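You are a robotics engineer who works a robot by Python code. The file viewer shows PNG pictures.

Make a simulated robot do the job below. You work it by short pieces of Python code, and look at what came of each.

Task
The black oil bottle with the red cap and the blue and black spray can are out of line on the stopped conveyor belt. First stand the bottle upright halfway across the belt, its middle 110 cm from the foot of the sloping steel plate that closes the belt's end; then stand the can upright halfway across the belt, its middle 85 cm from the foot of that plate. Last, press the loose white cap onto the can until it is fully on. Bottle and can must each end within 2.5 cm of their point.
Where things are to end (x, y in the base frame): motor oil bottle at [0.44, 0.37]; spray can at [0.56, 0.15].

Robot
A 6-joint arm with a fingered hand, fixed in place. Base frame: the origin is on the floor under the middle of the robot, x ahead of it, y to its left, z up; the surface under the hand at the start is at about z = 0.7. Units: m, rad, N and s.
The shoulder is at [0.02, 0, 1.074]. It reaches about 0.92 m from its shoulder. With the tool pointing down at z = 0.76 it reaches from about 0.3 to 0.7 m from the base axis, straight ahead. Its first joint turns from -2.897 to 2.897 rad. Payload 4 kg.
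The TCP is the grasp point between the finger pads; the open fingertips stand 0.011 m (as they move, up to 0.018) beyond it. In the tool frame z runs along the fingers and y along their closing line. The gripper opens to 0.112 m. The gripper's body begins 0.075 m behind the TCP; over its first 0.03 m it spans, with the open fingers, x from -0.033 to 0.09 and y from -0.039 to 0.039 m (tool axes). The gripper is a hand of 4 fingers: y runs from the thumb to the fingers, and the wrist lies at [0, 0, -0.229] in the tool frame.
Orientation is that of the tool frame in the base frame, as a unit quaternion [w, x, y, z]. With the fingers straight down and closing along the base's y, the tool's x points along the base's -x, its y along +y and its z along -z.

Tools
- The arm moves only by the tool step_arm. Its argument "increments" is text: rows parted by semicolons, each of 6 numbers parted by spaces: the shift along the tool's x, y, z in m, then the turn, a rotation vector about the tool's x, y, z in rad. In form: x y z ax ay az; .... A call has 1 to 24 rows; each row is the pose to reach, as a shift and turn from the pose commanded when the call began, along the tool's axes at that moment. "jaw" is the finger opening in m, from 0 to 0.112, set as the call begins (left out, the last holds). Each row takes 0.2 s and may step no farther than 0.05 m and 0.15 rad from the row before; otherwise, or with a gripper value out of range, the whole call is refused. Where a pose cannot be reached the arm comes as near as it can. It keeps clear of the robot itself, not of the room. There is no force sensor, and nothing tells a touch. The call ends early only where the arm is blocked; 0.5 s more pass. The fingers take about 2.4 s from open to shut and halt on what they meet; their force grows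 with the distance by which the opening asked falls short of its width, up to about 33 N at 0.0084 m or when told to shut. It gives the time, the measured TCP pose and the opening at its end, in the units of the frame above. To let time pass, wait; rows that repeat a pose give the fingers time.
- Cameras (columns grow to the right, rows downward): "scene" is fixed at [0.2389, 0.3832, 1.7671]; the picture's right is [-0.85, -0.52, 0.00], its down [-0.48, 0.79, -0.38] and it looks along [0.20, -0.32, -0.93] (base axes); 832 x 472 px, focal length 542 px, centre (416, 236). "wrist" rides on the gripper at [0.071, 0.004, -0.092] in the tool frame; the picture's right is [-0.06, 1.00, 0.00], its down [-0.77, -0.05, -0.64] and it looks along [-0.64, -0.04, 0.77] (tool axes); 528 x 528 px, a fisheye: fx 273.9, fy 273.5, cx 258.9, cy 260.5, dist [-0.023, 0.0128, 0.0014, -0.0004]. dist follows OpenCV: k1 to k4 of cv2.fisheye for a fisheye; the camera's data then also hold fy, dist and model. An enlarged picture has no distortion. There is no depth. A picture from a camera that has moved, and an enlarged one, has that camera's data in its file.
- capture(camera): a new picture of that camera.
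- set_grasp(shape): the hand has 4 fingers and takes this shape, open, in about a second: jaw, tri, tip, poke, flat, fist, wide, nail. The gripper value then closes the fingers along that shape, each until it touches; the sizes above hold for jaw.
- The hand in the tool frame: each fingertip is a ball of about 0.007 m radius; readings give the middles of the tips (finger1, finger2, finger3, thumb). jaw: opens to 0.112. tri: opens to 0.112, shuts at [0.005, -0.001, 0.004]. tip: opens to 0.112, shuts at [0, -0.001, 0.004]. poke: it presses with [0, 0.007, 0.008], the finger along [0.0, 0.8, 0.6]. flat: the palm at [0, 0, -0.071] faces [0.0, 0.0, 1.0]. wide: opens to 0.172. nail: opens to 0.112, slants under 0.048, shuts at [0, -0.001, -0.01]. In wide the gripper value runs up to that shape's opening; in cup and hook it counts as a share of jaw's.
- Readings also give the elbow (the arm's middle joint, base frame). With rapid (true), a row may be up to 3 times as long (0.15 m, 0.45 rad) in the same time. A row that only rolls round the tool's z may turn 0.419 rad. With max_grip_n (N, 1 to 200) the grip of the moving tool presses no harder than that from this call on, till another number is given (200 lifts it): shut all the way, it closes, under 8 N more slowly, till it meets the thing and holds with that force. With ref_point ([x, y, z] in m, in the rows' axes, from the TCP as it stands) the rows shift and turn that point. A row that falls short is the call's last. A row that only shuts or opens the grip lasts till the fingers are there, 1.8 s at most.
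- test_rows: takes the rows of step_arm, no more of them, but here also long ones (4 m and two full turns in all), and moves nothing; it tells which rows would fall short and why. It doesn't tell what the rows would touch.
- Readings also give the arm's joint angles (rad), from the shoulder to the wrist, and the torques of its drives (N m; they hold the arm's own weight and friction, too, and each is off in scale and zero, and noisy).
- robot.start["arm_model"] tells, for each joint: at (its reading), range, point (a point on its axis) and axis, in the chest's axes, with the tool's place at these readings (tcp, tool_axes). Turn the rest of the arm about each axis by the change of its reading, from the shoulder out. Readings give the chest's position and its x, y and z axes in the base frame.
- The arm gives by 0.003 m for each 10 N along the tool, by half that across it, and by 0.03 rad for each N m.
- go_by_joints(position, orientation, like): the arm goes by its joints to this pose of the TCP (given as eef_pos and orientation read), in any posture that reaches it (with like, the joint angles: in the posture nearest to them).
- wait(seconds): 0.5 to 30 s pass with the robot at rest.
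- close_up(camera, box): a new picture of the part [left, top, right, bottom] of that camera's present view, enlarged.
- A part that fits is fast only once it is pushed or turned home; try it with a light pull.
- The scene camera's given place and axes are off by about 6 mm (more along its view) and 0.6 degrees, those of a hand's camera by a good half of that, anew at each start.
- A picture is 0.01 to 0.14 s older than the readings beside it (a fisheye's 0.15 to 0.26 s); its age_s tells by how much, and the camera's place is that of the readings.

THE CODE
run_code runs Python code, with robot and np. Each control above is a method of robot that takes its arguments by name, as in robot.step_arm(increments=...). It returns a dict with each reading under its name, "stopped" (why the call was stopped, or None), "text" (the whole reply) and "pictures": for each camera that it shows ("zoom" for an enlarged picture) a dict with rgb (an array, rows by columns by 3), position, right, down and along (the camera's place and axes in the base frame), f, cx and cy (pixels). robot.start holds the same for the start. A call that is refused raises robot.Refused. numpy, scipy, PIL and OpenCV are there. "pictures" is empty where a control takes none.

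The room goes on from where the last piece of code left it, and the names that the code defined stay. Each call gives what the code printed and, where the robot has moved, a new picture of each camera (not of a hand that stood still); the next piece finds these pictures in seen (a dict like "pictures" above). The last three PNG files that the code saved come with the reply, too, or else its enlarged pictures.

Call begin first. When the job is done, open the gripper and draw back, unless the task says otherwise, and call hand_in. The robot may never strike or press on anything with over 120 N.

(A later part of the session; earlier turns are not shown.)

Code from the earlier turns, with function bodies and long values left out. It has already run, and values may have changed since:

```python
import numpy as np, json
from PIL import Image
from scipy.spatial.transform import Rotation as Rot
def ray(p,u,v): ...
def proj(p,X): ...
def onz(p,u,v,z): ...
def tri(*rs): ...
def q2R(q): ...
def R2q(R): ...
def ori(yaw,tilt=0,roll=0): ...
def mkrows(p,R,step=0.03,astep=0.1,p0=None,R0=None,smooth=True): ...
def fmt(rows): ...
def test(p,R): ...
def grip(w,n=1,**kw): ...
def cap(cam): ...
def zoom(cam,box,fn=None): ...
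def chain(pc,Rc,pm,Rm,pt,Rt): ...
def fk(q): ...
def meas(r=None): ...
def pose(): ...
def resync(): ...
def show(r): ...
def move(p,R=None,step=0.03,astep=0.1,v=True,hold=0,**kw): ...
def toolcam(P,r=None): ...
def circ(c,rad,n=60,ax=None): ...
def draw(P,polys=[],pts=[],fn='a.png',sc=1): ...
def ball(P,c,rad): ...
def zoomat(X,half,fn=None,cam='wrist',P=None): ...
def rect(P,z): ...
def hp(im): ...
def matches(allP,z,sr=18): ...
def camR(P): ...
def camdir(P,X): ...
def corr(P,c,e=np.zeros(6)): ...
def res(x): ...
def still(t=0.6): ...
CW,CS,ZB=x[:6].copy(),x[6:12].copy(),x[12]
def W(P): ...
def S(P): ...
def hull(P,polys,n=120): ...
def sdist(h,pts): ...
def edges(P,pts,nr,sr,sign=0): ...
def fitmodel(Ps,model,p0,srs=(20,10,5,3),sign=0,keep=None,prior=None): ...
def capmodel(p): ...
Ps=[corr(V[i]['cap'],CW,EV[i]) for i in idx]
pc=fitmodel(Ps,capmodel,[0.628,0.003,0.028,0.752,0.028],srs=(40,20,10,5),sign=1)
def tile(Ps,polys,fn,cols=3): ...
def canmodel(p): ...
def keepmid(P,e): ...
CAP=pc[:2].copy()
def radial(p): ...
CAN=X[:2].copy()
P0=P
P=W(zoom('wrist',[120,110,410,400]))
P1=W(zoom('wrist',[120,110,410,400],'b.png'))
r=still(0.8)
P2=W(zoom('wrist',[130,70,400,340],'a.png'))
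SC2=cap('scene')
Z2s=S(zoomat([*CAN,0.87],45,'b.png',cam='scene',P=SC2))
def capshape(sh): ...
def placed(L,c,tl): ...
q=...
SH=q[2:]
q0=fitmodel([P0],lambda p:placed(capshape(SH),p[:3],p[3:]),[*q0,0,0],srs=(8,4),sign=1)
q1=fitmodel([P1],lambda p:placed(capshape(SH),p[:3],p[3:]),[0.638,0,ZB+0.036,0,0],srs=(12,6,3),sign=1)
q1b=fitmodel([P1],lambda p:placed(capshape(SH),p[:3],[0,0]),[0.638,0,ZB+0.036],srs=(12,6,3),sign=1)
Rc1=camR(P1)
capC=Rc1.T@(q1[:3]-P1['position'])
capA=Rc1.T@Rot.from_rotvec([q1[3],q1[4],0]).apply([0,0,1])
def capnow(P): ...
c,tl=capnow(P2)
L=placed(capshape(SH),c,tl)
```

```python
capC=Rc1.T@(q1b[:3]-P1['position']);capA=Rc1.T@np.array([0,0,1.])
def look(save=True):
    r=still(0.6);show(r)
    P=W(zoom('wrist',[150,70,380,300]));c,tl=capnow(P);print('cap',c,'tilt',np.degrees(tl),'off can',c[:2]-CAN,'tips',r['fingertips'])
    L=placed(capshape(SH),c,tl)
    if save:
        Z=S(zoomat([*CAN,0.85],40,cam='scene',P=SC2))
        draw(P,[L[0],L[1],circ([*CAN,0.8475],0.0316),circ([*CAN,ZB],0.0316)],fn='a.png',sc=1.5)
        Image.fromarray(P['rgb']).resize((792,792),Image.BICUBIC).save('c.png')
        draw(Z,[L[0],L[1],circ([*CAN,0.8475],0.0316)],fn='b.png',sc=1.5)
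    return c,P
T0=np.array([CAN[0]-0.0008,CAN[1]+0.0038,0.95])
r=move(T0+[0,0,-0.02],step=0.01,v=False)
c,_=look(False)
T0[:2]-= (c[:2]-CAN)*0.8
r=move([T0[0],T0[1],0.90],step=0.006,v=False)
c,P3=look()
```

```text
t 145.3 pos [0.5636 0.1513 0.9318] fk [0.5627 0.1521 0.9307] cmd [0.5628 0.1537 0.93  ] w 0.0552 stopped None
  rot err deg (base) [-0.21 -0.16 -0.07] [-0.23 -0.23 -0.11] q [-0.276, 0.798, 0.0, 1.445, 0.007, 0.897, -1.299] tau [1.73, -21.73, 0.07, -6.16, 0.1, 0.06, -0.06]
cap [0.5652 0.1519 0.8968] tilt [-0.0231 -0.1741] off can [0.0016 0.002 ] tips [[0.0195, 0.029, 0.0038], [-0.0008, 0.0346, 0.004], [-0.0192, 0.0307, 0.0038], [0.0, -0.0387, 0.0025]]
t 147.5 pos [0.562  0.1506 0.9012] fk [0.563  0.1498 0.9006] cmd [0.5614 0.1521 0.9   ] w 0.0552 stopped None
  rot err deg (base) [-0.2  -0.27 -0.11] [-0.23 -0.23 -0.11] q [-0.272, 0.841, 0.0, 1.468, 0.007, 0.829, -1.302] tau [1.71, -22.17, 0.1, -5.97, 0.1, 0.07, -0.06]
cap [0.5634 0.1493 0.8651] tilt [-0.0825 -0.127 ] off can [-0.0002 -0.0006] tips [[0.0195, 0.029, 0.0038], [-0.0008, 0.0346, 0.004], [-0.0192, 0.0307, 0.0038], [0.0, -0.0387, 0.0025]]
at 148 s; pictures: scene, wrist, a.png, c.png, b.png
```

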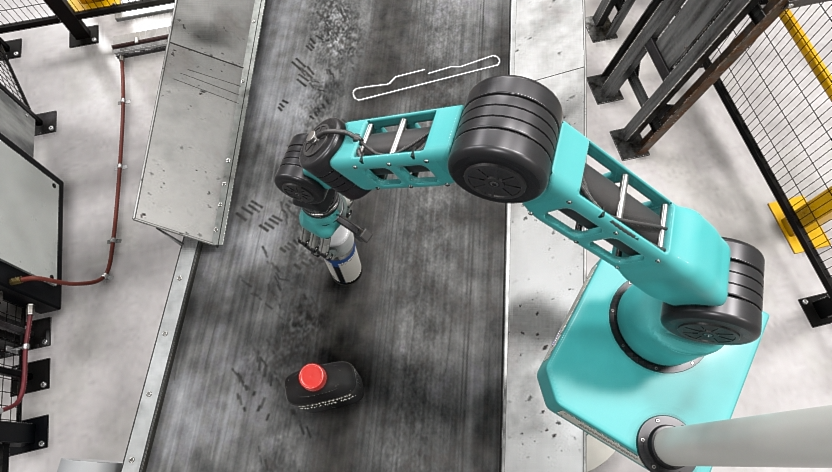

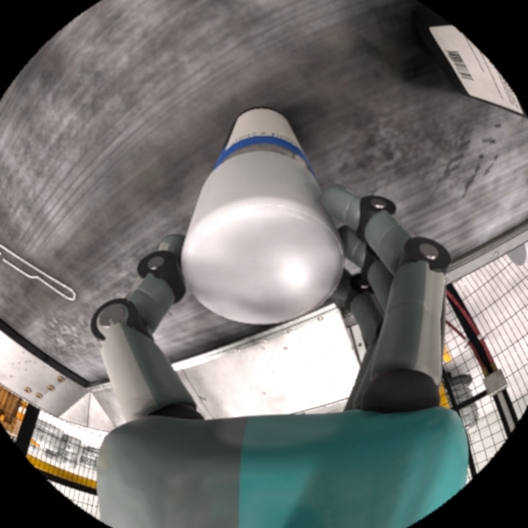

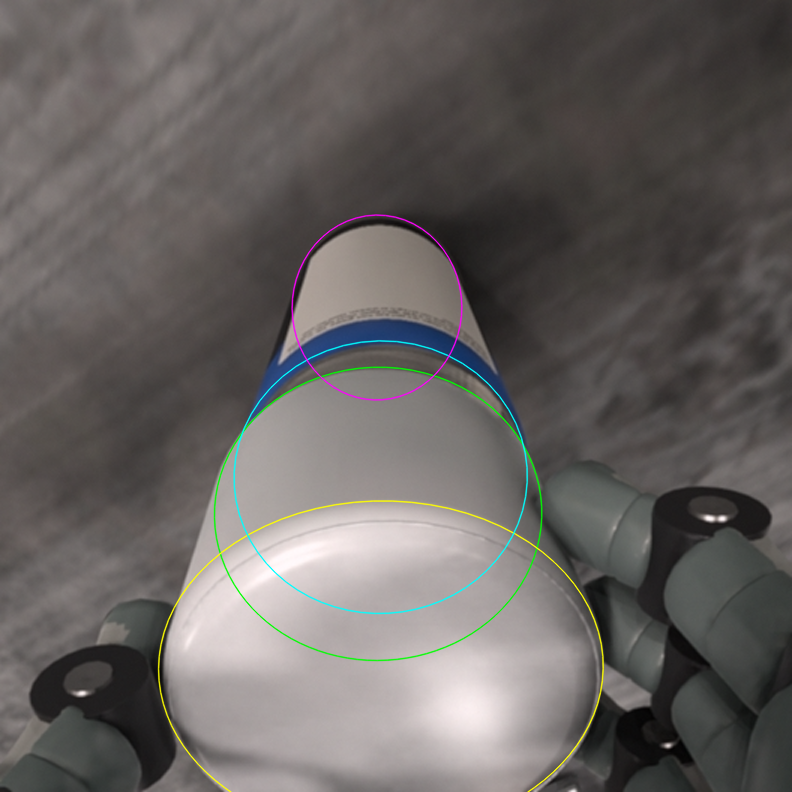

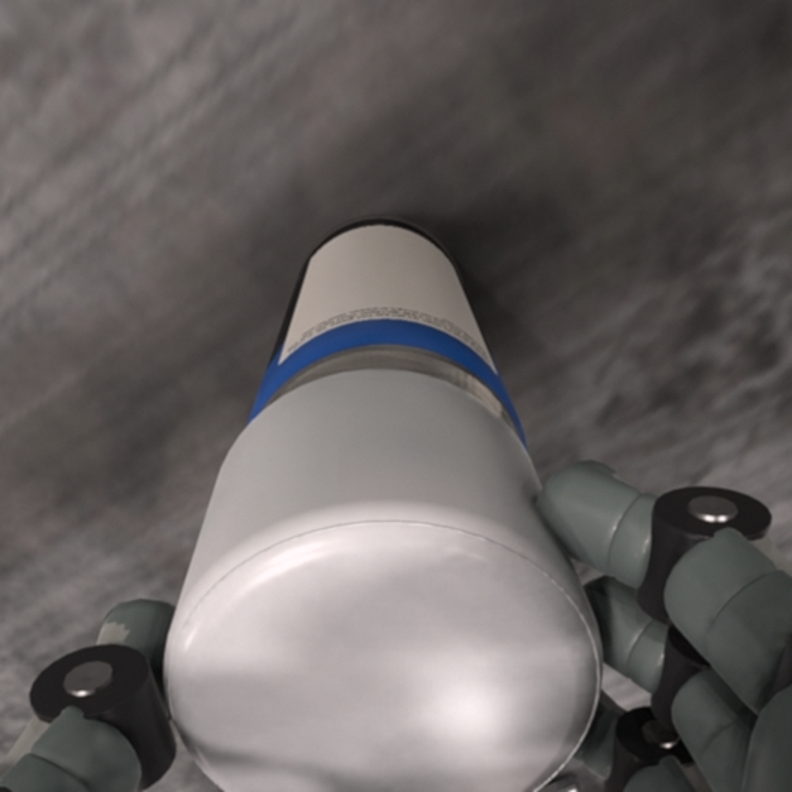

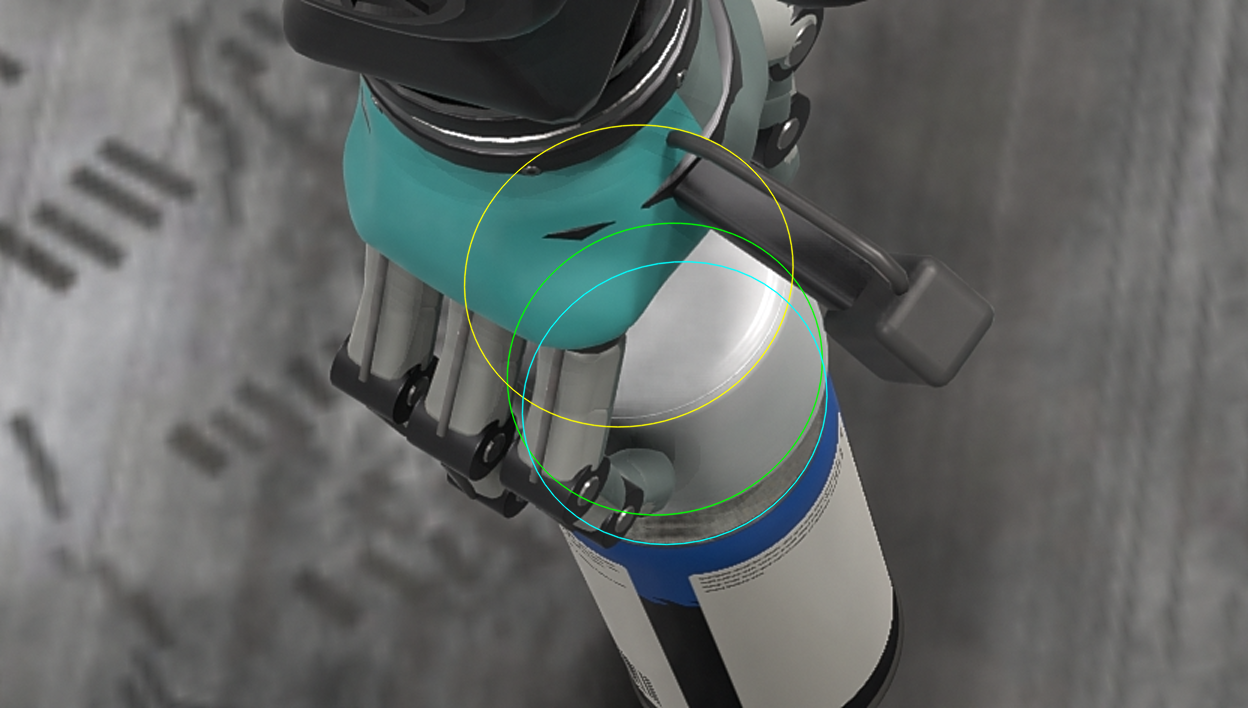

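```python
T0[:2]+=[0.0004,0.0006]
for z in (0.895,0.891,0.888,0.886,0.884,0.882):
    r=move([T0[0],T0[1],z],step=0.003,v=False);r=still(0.5)
    P=W(cap('wrist'));c,tl=capnow(P);t=r['joint torques']
    print(z,'fk',meas(r)[0],'cap',c,'tau',t)
    if t[3]>-4.5: break
c,P4=look()
```

```text
0.895 fk [0.5628 0.1509 0.8944] cap [0.5641 0.1499 0.861 ] tau [1.62, -22.2, 0.03, -5.85, 0.11, 0.09, -0.05]
0.891 fk [0.5625 0.1508 0.8915] cap [0.562  0.1508 0.8572] tau [1.59, -22.02, 0.07, -5.93, 0.11, 0.09, -0.07]
0.888 fk [0.5626 0.1508 0.8888] cap [0.5628 0.1505 0.8534] tau [1.56, -22.09, 0.13, -5.81, 0.11, 0.07, -0.06]
0.886 fk [0.5626 0.1508 0.886 ] cap [0.5631 0.15   0.8513] tau [1.6, -22.15, 0.09, -5.89, 0.11, 0.07, -0.05]
0.884 fk [0.5621 0.1518 0.8855] cap [0.5615 0.1512 0.8507] tau [1.61, -22.03, 0.11, -5.81, 0.1, 0.07, -0.06]
0.882 fk [0.5624 0.1507 0.8827] cap [0.5628 0.1509 0.8476] tau [1.56, -22.41, 0.18, -5.76, 0.11, 0.07, -0.07]
t 154.8 pos [0.5623 0.1519 0.8839] fk [0.5624 0.1507 0.8827] cmd [0.5618 0.1527 0.882 ] w 0.0552 stopped None
  rot err deg (base) [-0.21 -0.28 -0.1 ] [-0.23 -0.23 -0.11] q [-0.274, 0.869, 0.0, 1.477, 0.007, 0.792, -1.3] tau [1.7, -22.02, 0.12, -5.84, 0.12, 0.08, -0.05]
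cap [0.5628 0.1509 0.8476] tilt [ 0.0123 -0.0857] off can [-0.0008  0.001 ] tips [[0.0195, 0.029, 0.0038], [-0.0008, 0.0346, 0.004], [-0.0192, 0.0307, 0.0038], [0.0, -0.0387, 0.0025]]
at 155 s; pictures: scene, wrist, a.png, c.png, b.png
```

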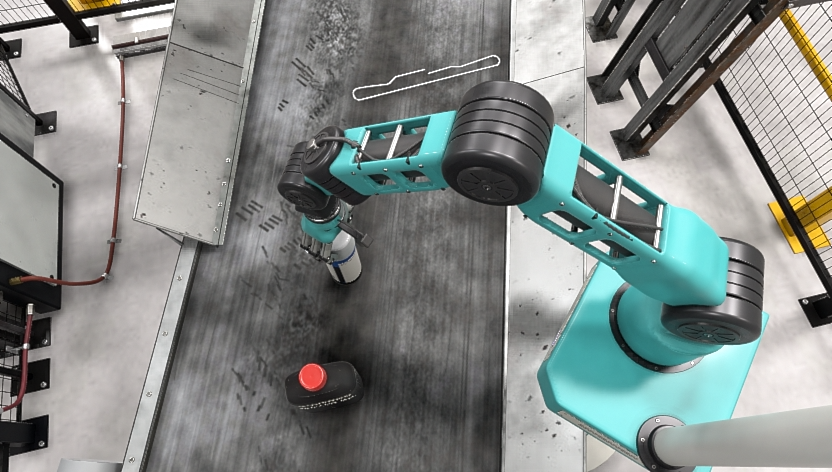

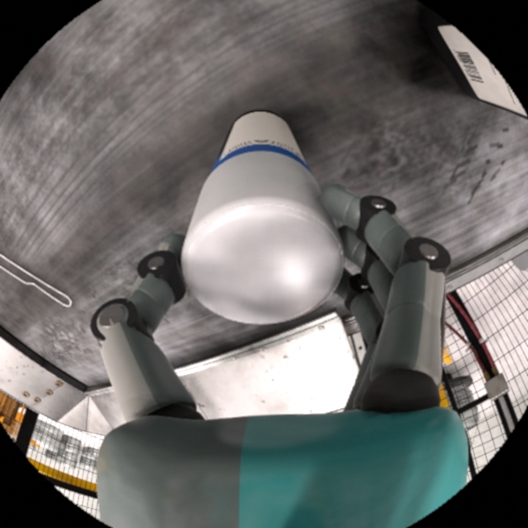

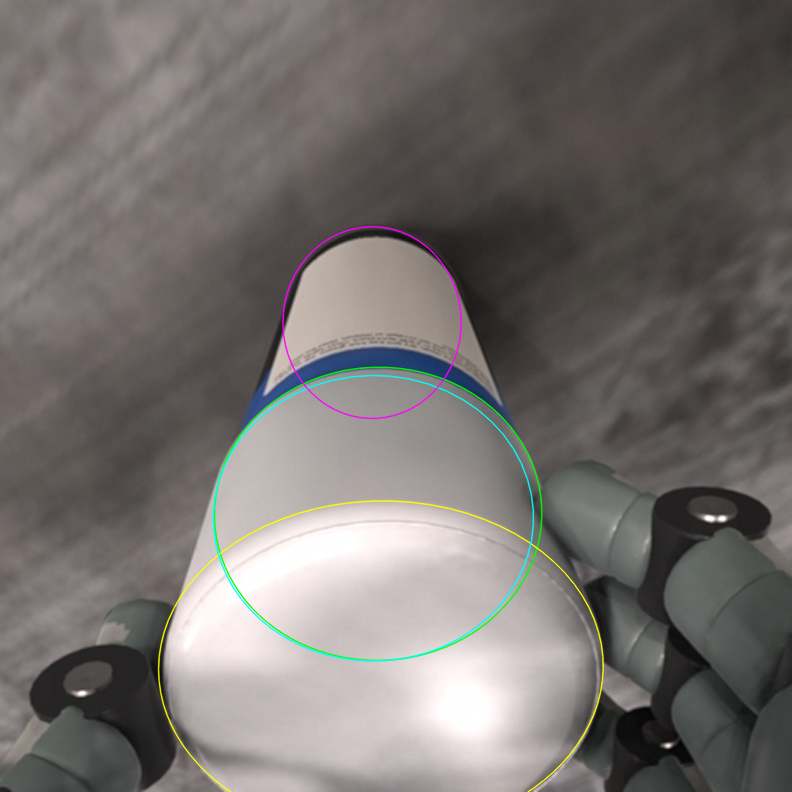

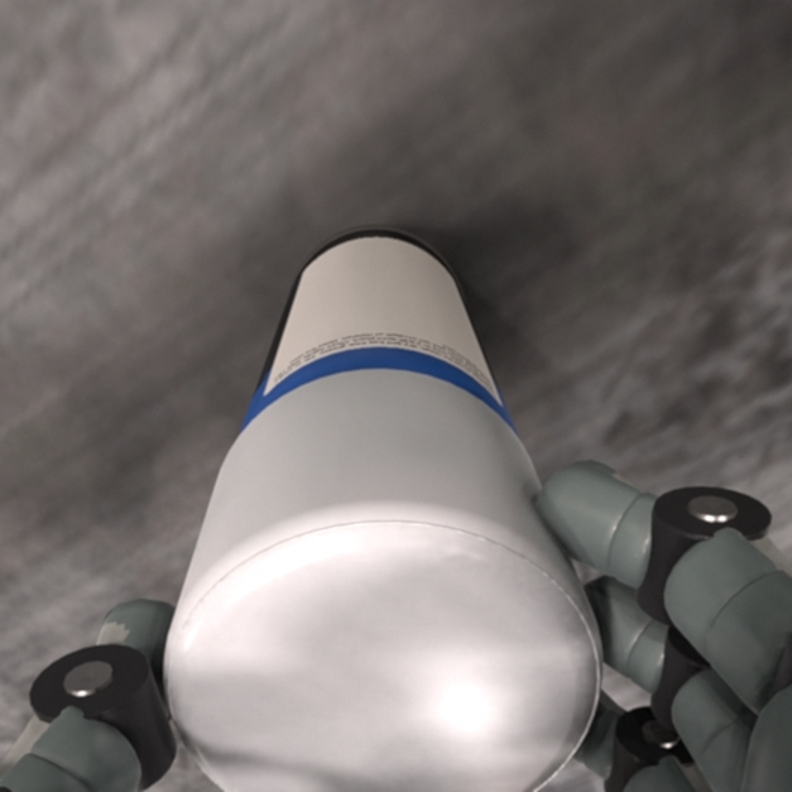

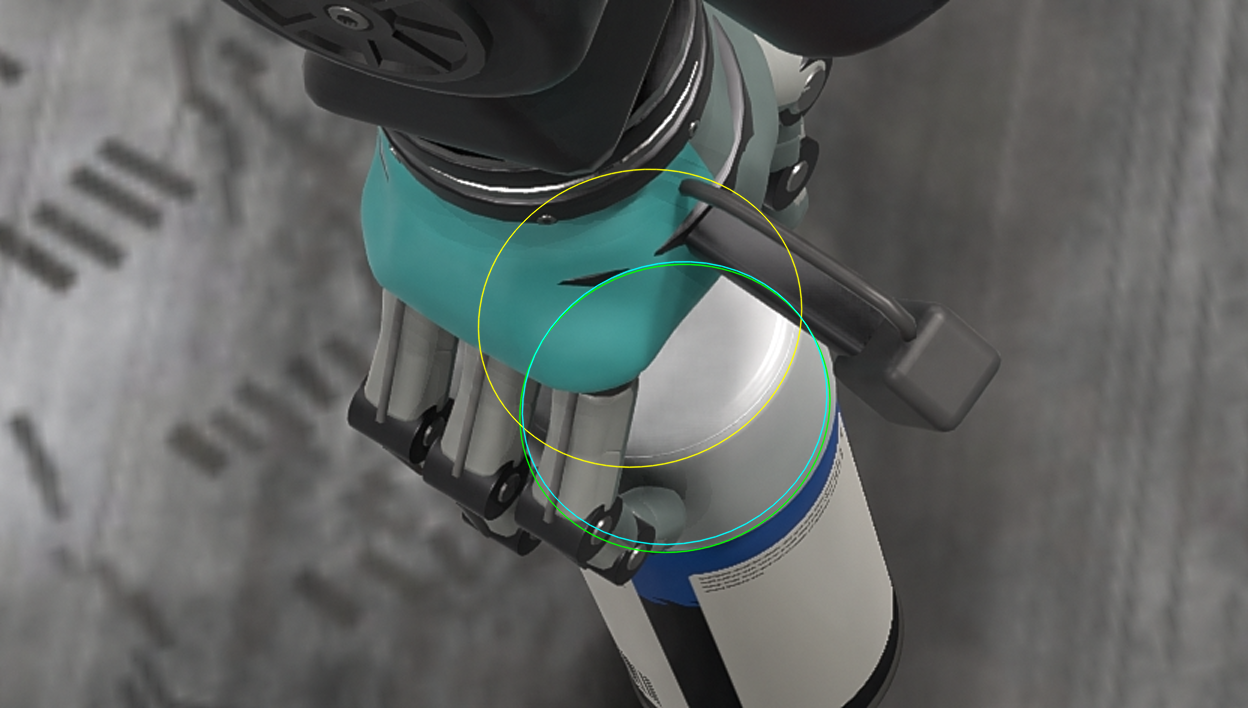

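```python
T0[:2]+=[0.0007,-0.0004]
for z in (0.880,0.878,0.876,0.874,0.872,0.870):
    r=move([T0[0],T0[1],z],step=0.003,v=False);r=still(0.5)
    P=W(cap('wrist'));c,tl=capnow(P);t=r['joint torques']
    print(z,'fk',meas(r)[0],'cap',c,'tau',t)
    if t[3]>-3.5: break
c,P4=look()
```

```text
0.88 fk [0.5627 0.1509 0.8815] cap [0.5645 0.1503 0.8464] tau [2.66, -20.7, 0.12, -5.1, 0.43, 0.12, -0.03]
0.878 fk [0.5628 0.1508 0.8819] cap [0.5644 0.1502 0.8462] tau [2.2, -18.99, 0.13, -4.24, 0.37, 0.27, -0.04]
0.876 fk [0.5633 0.1505 0.8813] cap [0.5637 0.151  0.8459] tau [2.1, -16.96, 0.07, -3.9, 0.38, -0.06, -0.06]
0.874 fk [0.5632 0.151  0.8804] cap [0.564  0.1511 0.8457] tau [2.07, -14.54, 0.12, -3.32, 0.37, -0.34, -0.05]
t 158.9 pos [0.563  0.1498 0.8809] fk [0.5632 0.151  0.8804] cmd [0.5625 0.1523 0.874 ] w 0.0551 stopped None
  rot err deg (base) [ 0.03 -0.39 -0.01] [ 0.11 -0.46 -0.11] q [-0.272, 0.873, 0.0, 1.477, 0.002, 0.785, -1.3] tau [1.99, -14.5, 0.12, -3.3, 0.37, -0.35, -0.06]
cap [0.564  0.1511 0.8457] tilt [ 0.3036 -0.3004] off can [0.0004 0.0011] tips [[0.0193, 0.028, 0.0037], [-0.0008, 0.0346, 0.004], [-0.0192, 0.0307, 0.0038], [0.0, -0.0387, 0.0025]]
at 159 s; pictures: scene, wrist, a.png, c.png, b.png
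```

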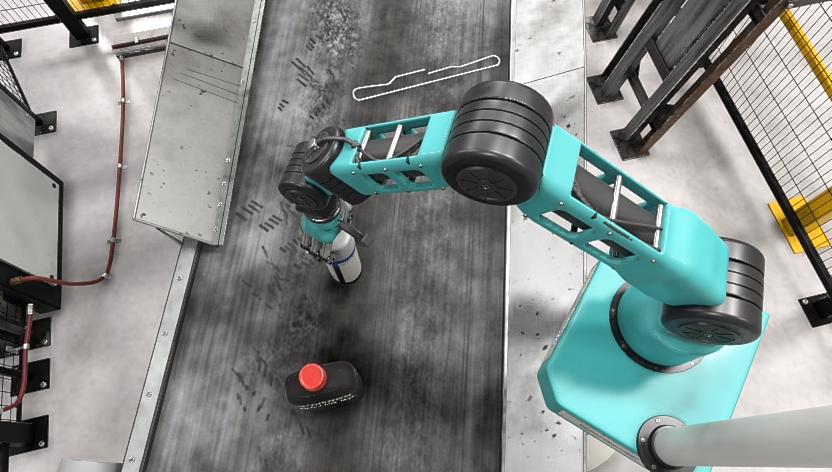

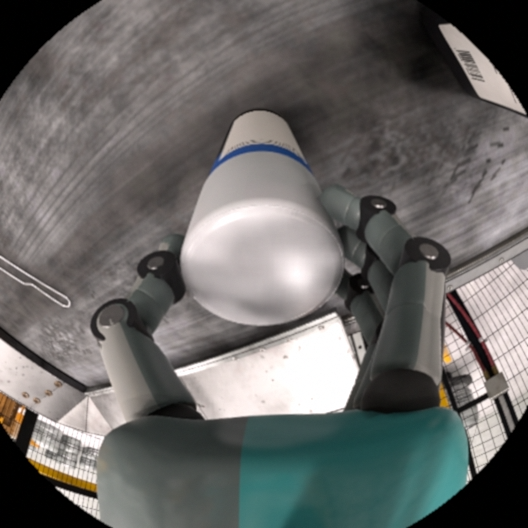

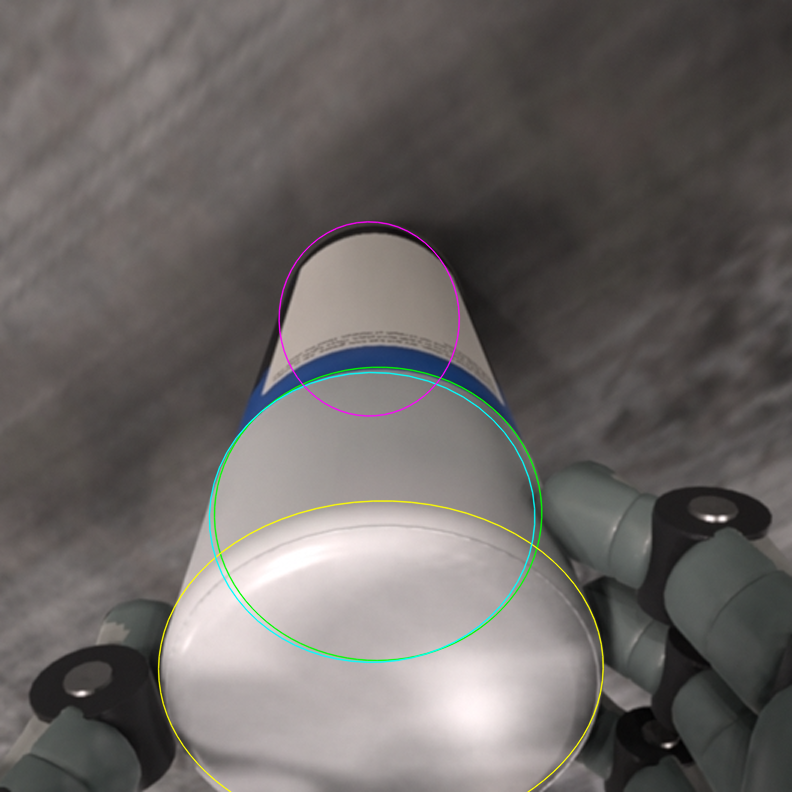

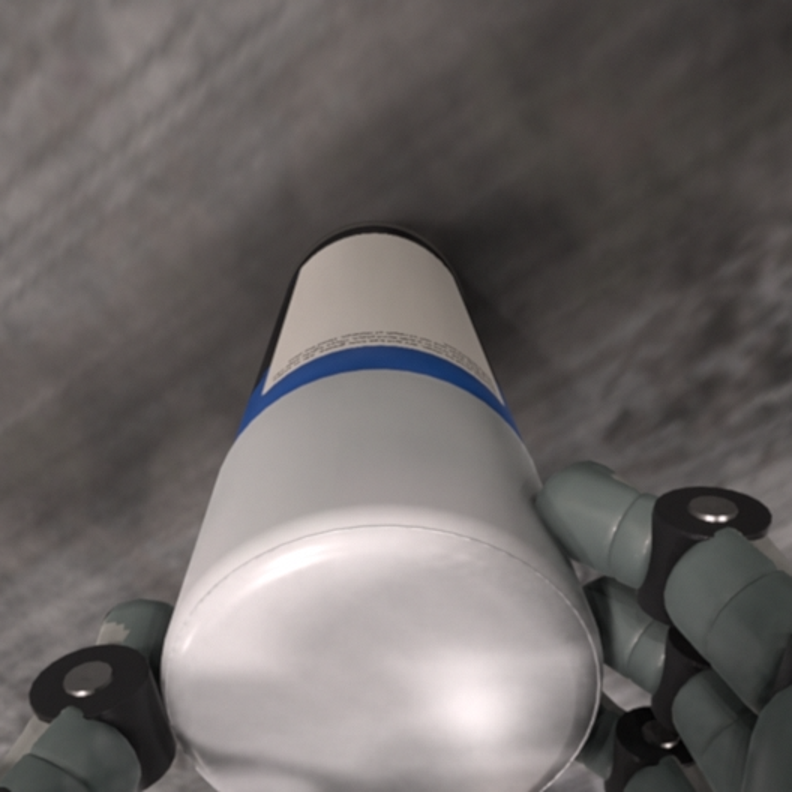

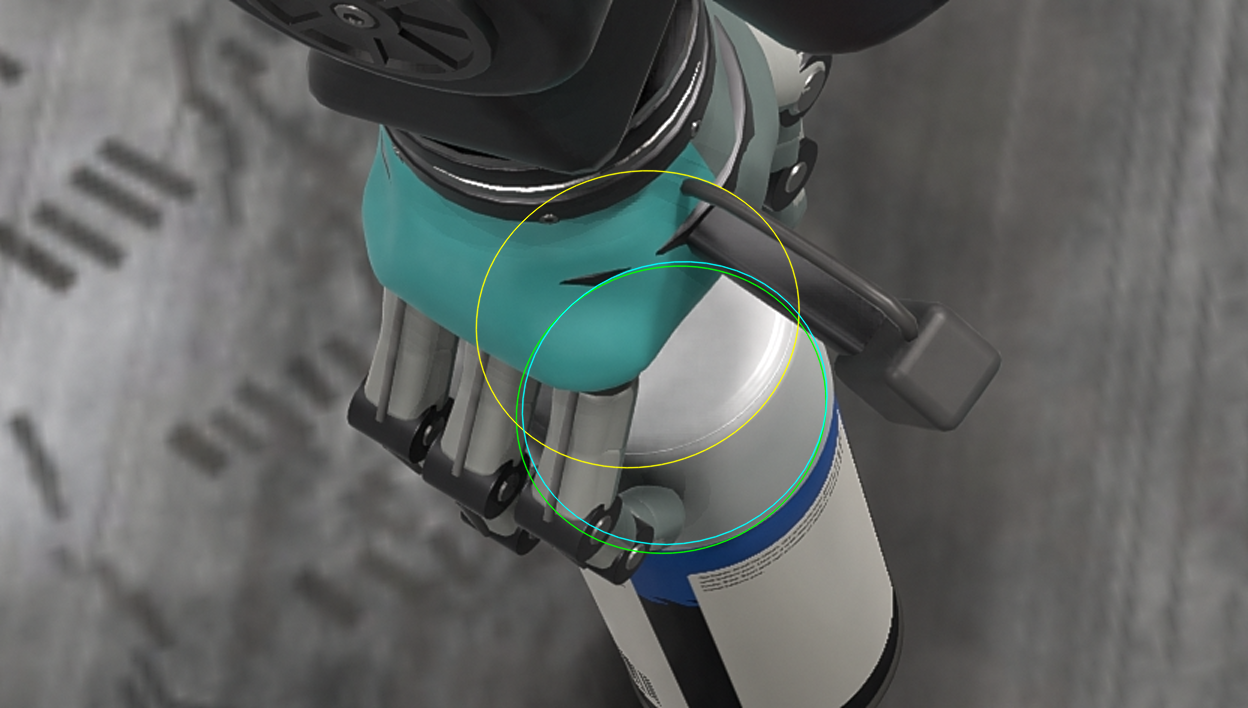

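```python
r=grip(0.0,n=3,max_grip_n=200)
for z in (0.872,0.870,0.868,0.866,0.864):
    r=move([T0[0],T0[1],z],step=0.003,v=False);r=still(0.5)
    P=W(cap('wrist'));c,tl=capnow(P);t=r['joint torques']
    print(z,'fk',meas(r)[0],'cap',c,'F~%.0f'%((t[1]+22.2)/0.565),'tau',t)
c,P4=look()
```

```text
t 159.6 pos [0.5629 0.1498 0.8807] fk [0.5632 0.151  0.8804] cmd [0.5625 0.1523 0.874 ] w 0.0543 stopped None
  rot err deg (base) [ 0.03 -0.39 -0.01] [ 0.   -0.46 -0.11] q [-0.272, 0.873, 0.0, 1.477, 0.002, 0.785, -1.3] tau [2.12, -14.72, 0.11, -3.3, 0.36, -0.37, -0.06]
  tips [[0.0193, 0.028, 0.0037], [-0.0008, 0.0346, 0.004], [-0.0189, 0.0293, 0.004], [0.0, -0.0387, 0.0025]]
0.872 fk [0.5634 0.1511 0.8802] cap [0.5637 0.1504 0.8466] F~17 tau [2.3, -12.78, 0.08, -2.35, 0.44, -0.22, -0.05]
0.87 fk [0.5639 0.1512 0.8802] cap [0.564  0.1503 0.8464] F~21 tau [2.31, -10.51, 0.04, -1.67, 0.44, -0.39, -0.04]
0.868 fk [0.5642 0.151  0.8799] cap [0.5634 0.151  0.8455] F~25 tau [2.03, -8.3, 0.16, -1.34, 0.34, -0.8, -0.04]
0.866 fk [0.5646 0.1506 0.8796] cap [0.5636 0.1521 0.8459] F~29 tau [1.63, -5.82, 0.11, 0.1, 0.12, -0.53, -0.05]
0.864 fk [0.5645 0.1511 0.8785] cap [0.5643 0.1504 0.8447] F~34 tau [2.3, -3.16, 0.13, 0.77, 0.28, -0.89, -0.06]
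t 164.9 pos [0.564  0.1515 0.8805] fk [0.5644 0.1513 0.8785] cmd [0.5625 0.1523 0.864 ] w 0.0538 stopped None
  rot err deg (base) [ 0.12 -0.72 -0.07] [ 0.11 -0.8   0.  ] q [-0.272, 0.876, 0.0, 1.478, 0.002, 0.775, -1.299] tau [2.21, -3.08, 0.1, 0.77, 0.39, -0.87, -0.06]
cap [0.5643 0.1504 0.8447] tilt [ 0.2987 -0.626 ] off can [0.0007 0.0005] tips [[0.0191, 0.027, 0.0028], [0.0007, 0.034, 0.0042], [-0.0189, 0.0293, 0.004], [0.0007, -0.0402, 0.0025]]
at 165 s; pictures: scene, wrist, a.png, c.png, b.png
```

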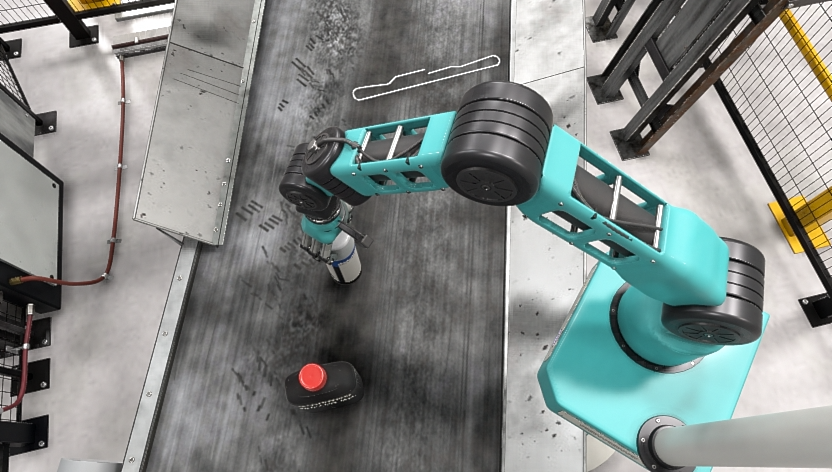

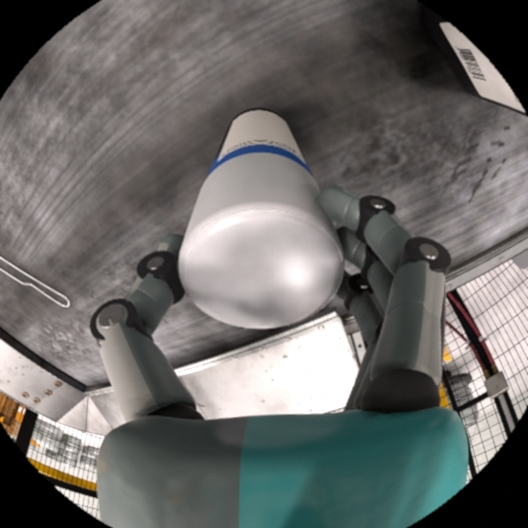

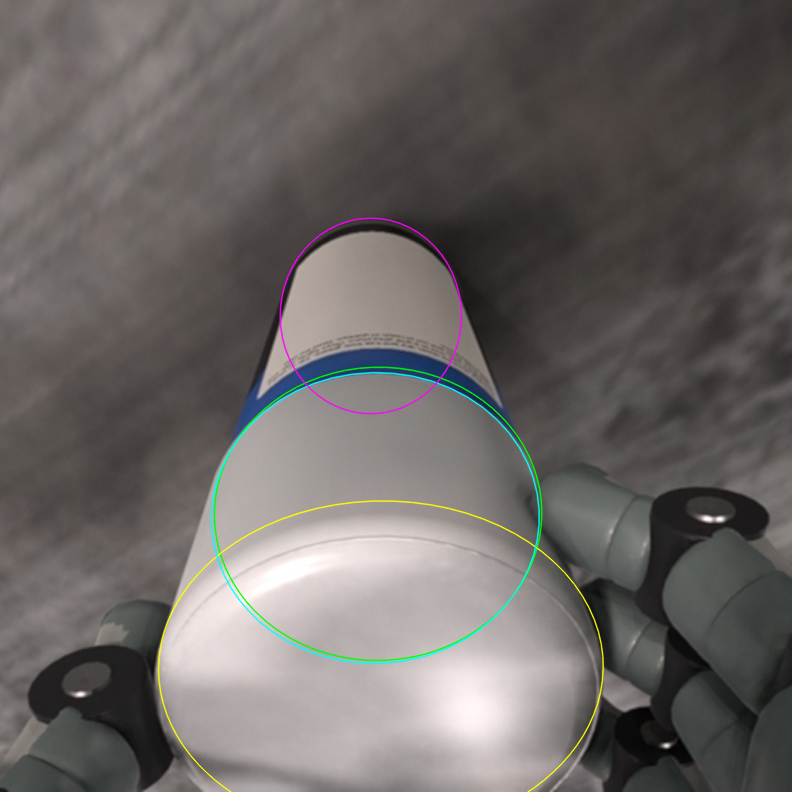

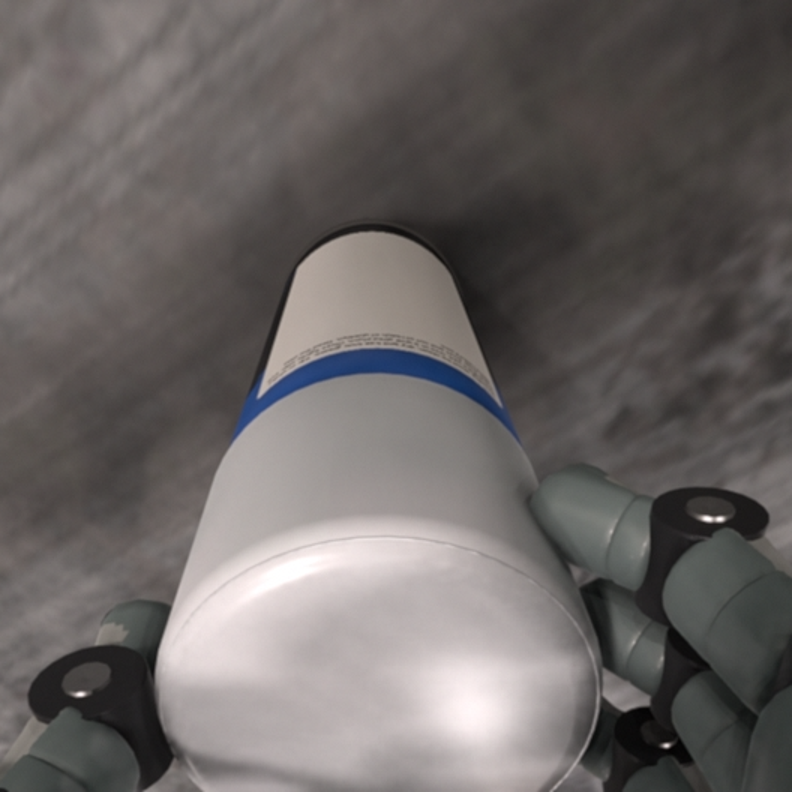

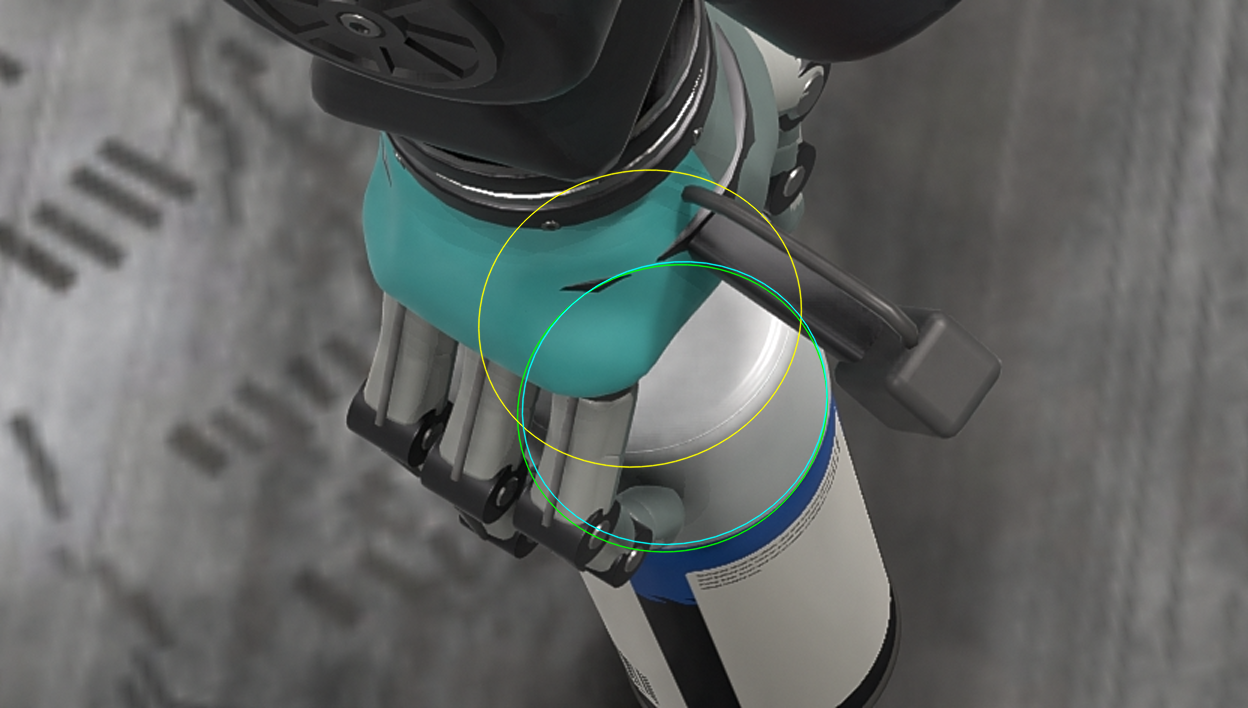

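```python
for z in (0.872,0.878,0.881,0.884):
    r=move([T0[0],T0[1],z],step=0.003,v=False);r=still(0.5)
    t=r['joint torques']
    print(z,'fk',meas(r)[0],'F~%.0f'%((t[1]+22.2)/0.565),'tau',t)
c,P5=look()
```

```text
0.872 fk [0.564  0.1517 0.8799] F~17 tau [2.16, -12.4, 0.1, -2.09, 0.46, -0.22, -0.05]
0.878 fk [0.5634 0.151  0.8804] F~7 tau [2.39, -17.97, -0.02, -3.33, 0.53, 0.53, -0.05]
0.881 fk [0.5639 0.1511 0.882 ] F~1 tau [2.1, -21.38, 0.15, -4.9, 0.45, 0.44, -0.06]
0.884 fk [0.5623 0.1512 0.8827] F~-4 tau [1.63, -24.38, 0.11, -6.82, 0.09, 0.06, -0.05]
t 170.7 pos [0.563  0.1512 0.8836] fk [0.5626 0.1501 0.8827] cmd [0.5625 0.1523 0.884 ] w 0.0538 stopped None
  rot err deg (base) [-0.13 -0.26 -0.13] [-0.23 -0.34 -0.11] q [-0.272, 0.869, 0.0, 1.477, 0.005, 0.792, -1.3] tau [1.57, -24.5, 0.09, -6.8, 0.13, 0.07, -0.06]
cap [0.5634 0.151  0.8468] tilt [ 0.0108 -0.0714] off can [-0.0002  0.0011] tips [[0.0191, 0.028, 0.0036], [0.0, 0.0349, 0.0038], [-0.0189, 0.0293, 0.004], [0.0005, -0.0391, 0.0028]]
at 171 s; pictures: scene, wrist, a.png, c.png, b.png
```

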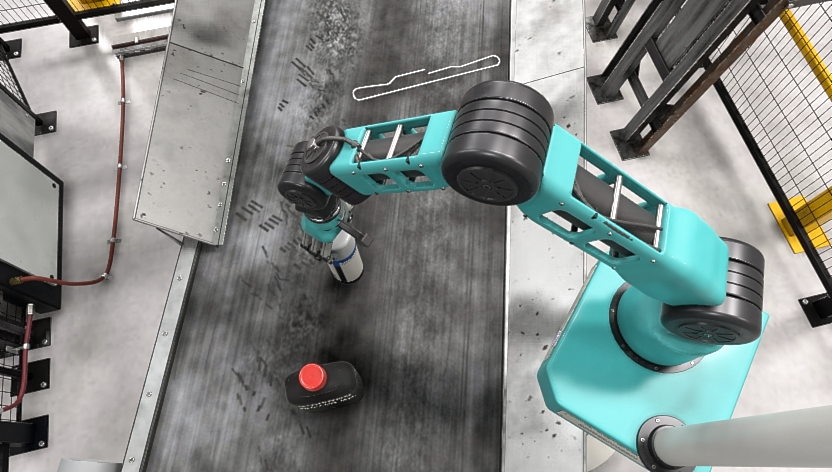

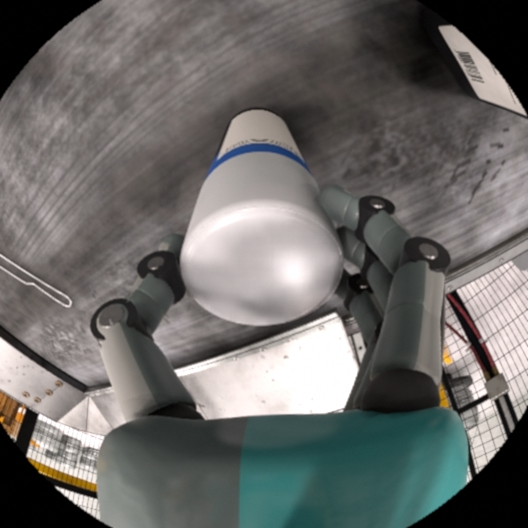

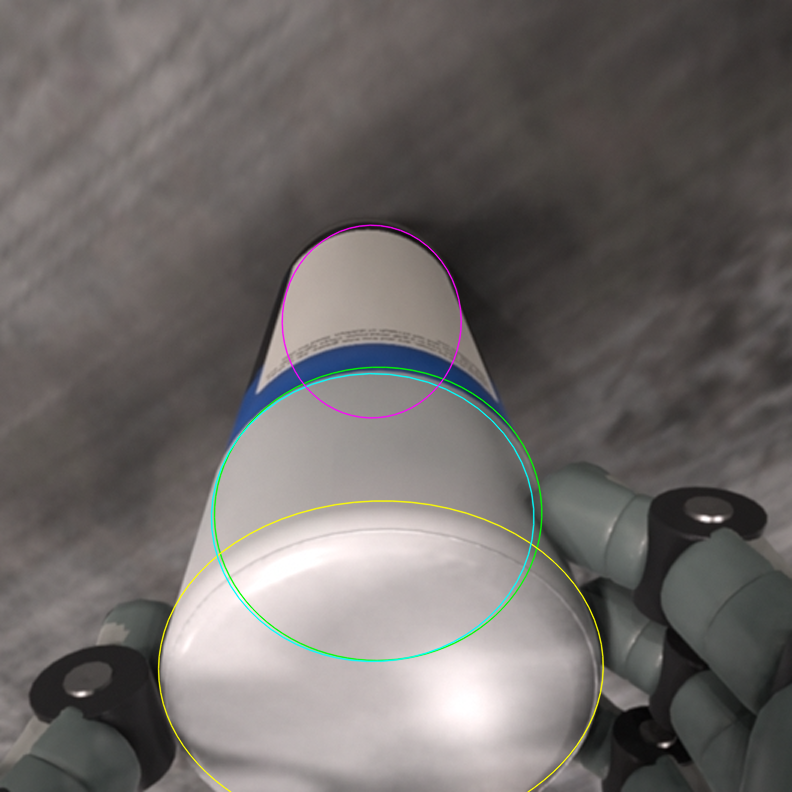

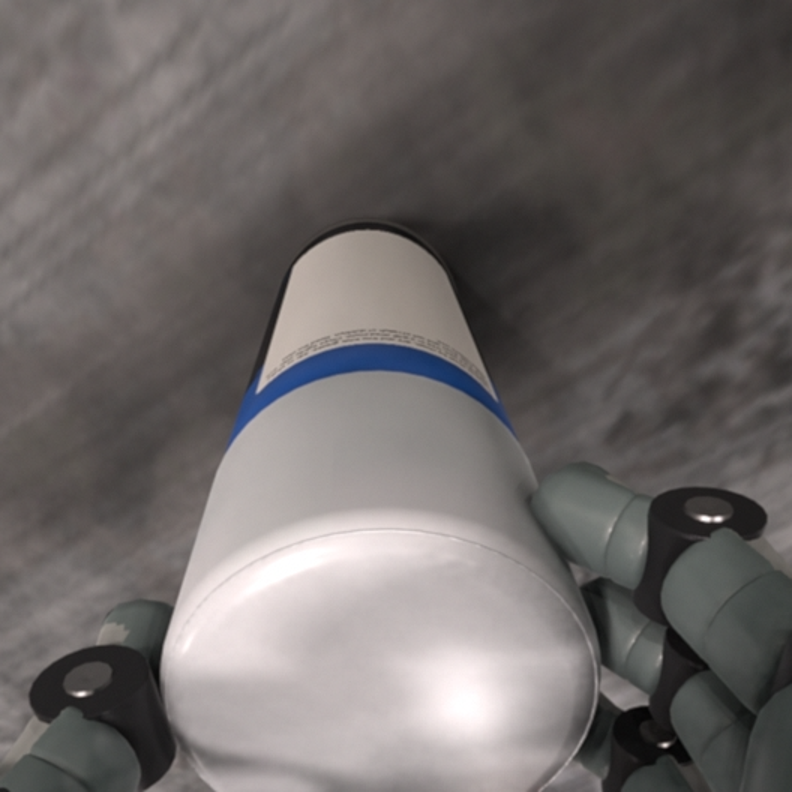

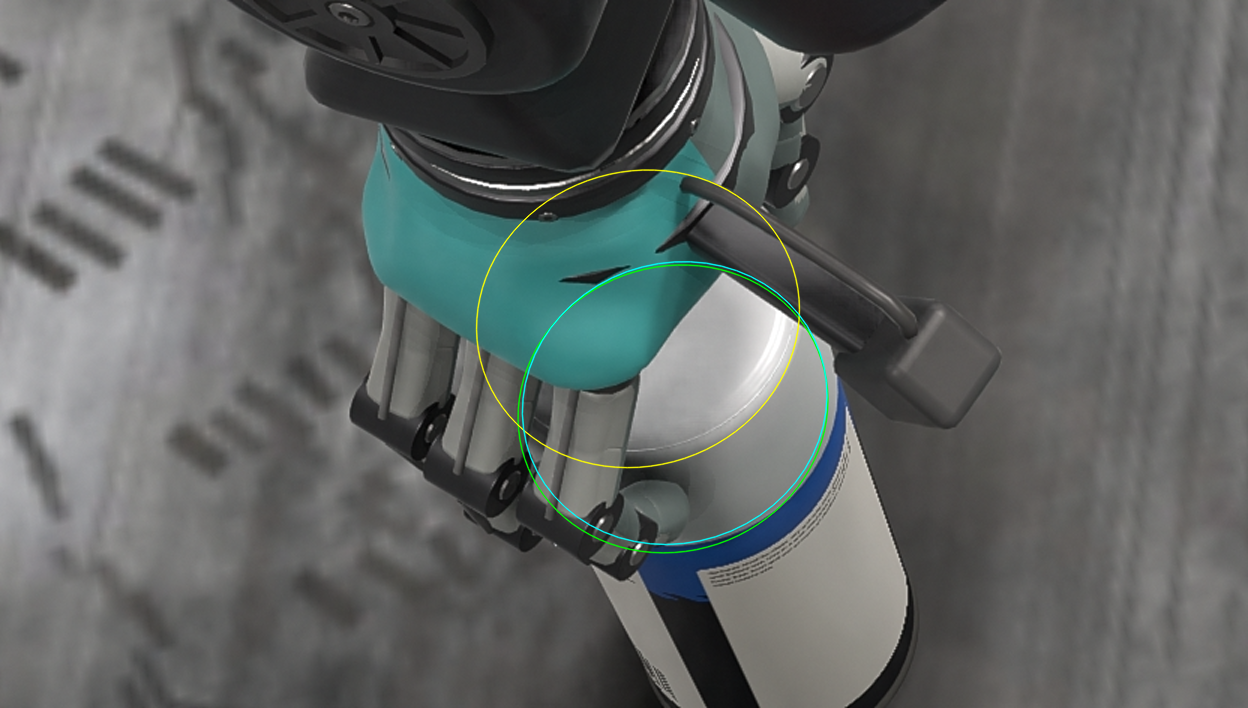

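```python
for z in (0.888,):
    r=move([T0[0],T0[1],z],step=0.002,v=False);r=still(1.0)
    t=r['joint torques']
    print(z,'fk',meas(r)[0],'F~%.0f'%((t[1]+22.2)/0.565),'tau',t)
Pl=W(zoom('wrist',[150,70,380,300],'a.png'))
Z=S(zoomat([*CAN,0.80],45,'b.png',cam='scene',P=SC2))
for z in (0.883,0.880,0.878):
    r=move([T0[0],T0[1],z],step=0.002,v=False);r=still(0.5)
    t=r['joint torques']
    print(z,'fk',meas(r)[0],'F~%.0f'%((t[1]+22.2)/0.565),'tau',t)
Z=S(zoomat([*CAN,0.80],45,'c.png',cam='scene',P=SC2))
```

```text
0.888 fk [0.5634 0.1503 0.8872] F~-4 tau [1.67, -24.3, 0.11, -6.85, 0.12, 0.07, -0.07]
0.883 fk [0.5622 0.15   0.8815] F~-4 tau [1.6, -24.25, 0.07, -6.7, 0.13, 0.07, -0.05]
0.88 fk [0.5628 0.1503 0.8815] F~4 tau [1.03, -19.93, 0.09, -5.29, -0.16, -0.12, -0.06]
0.878 fk [0.5625 0.1514 0.8815] F~6 tau [0.79, -18.58, 0.09, -4.7, -0.3, -0.18, -0.06]
at 176 s; pictures: scene, wrist, a.png, b.png, c.png
```

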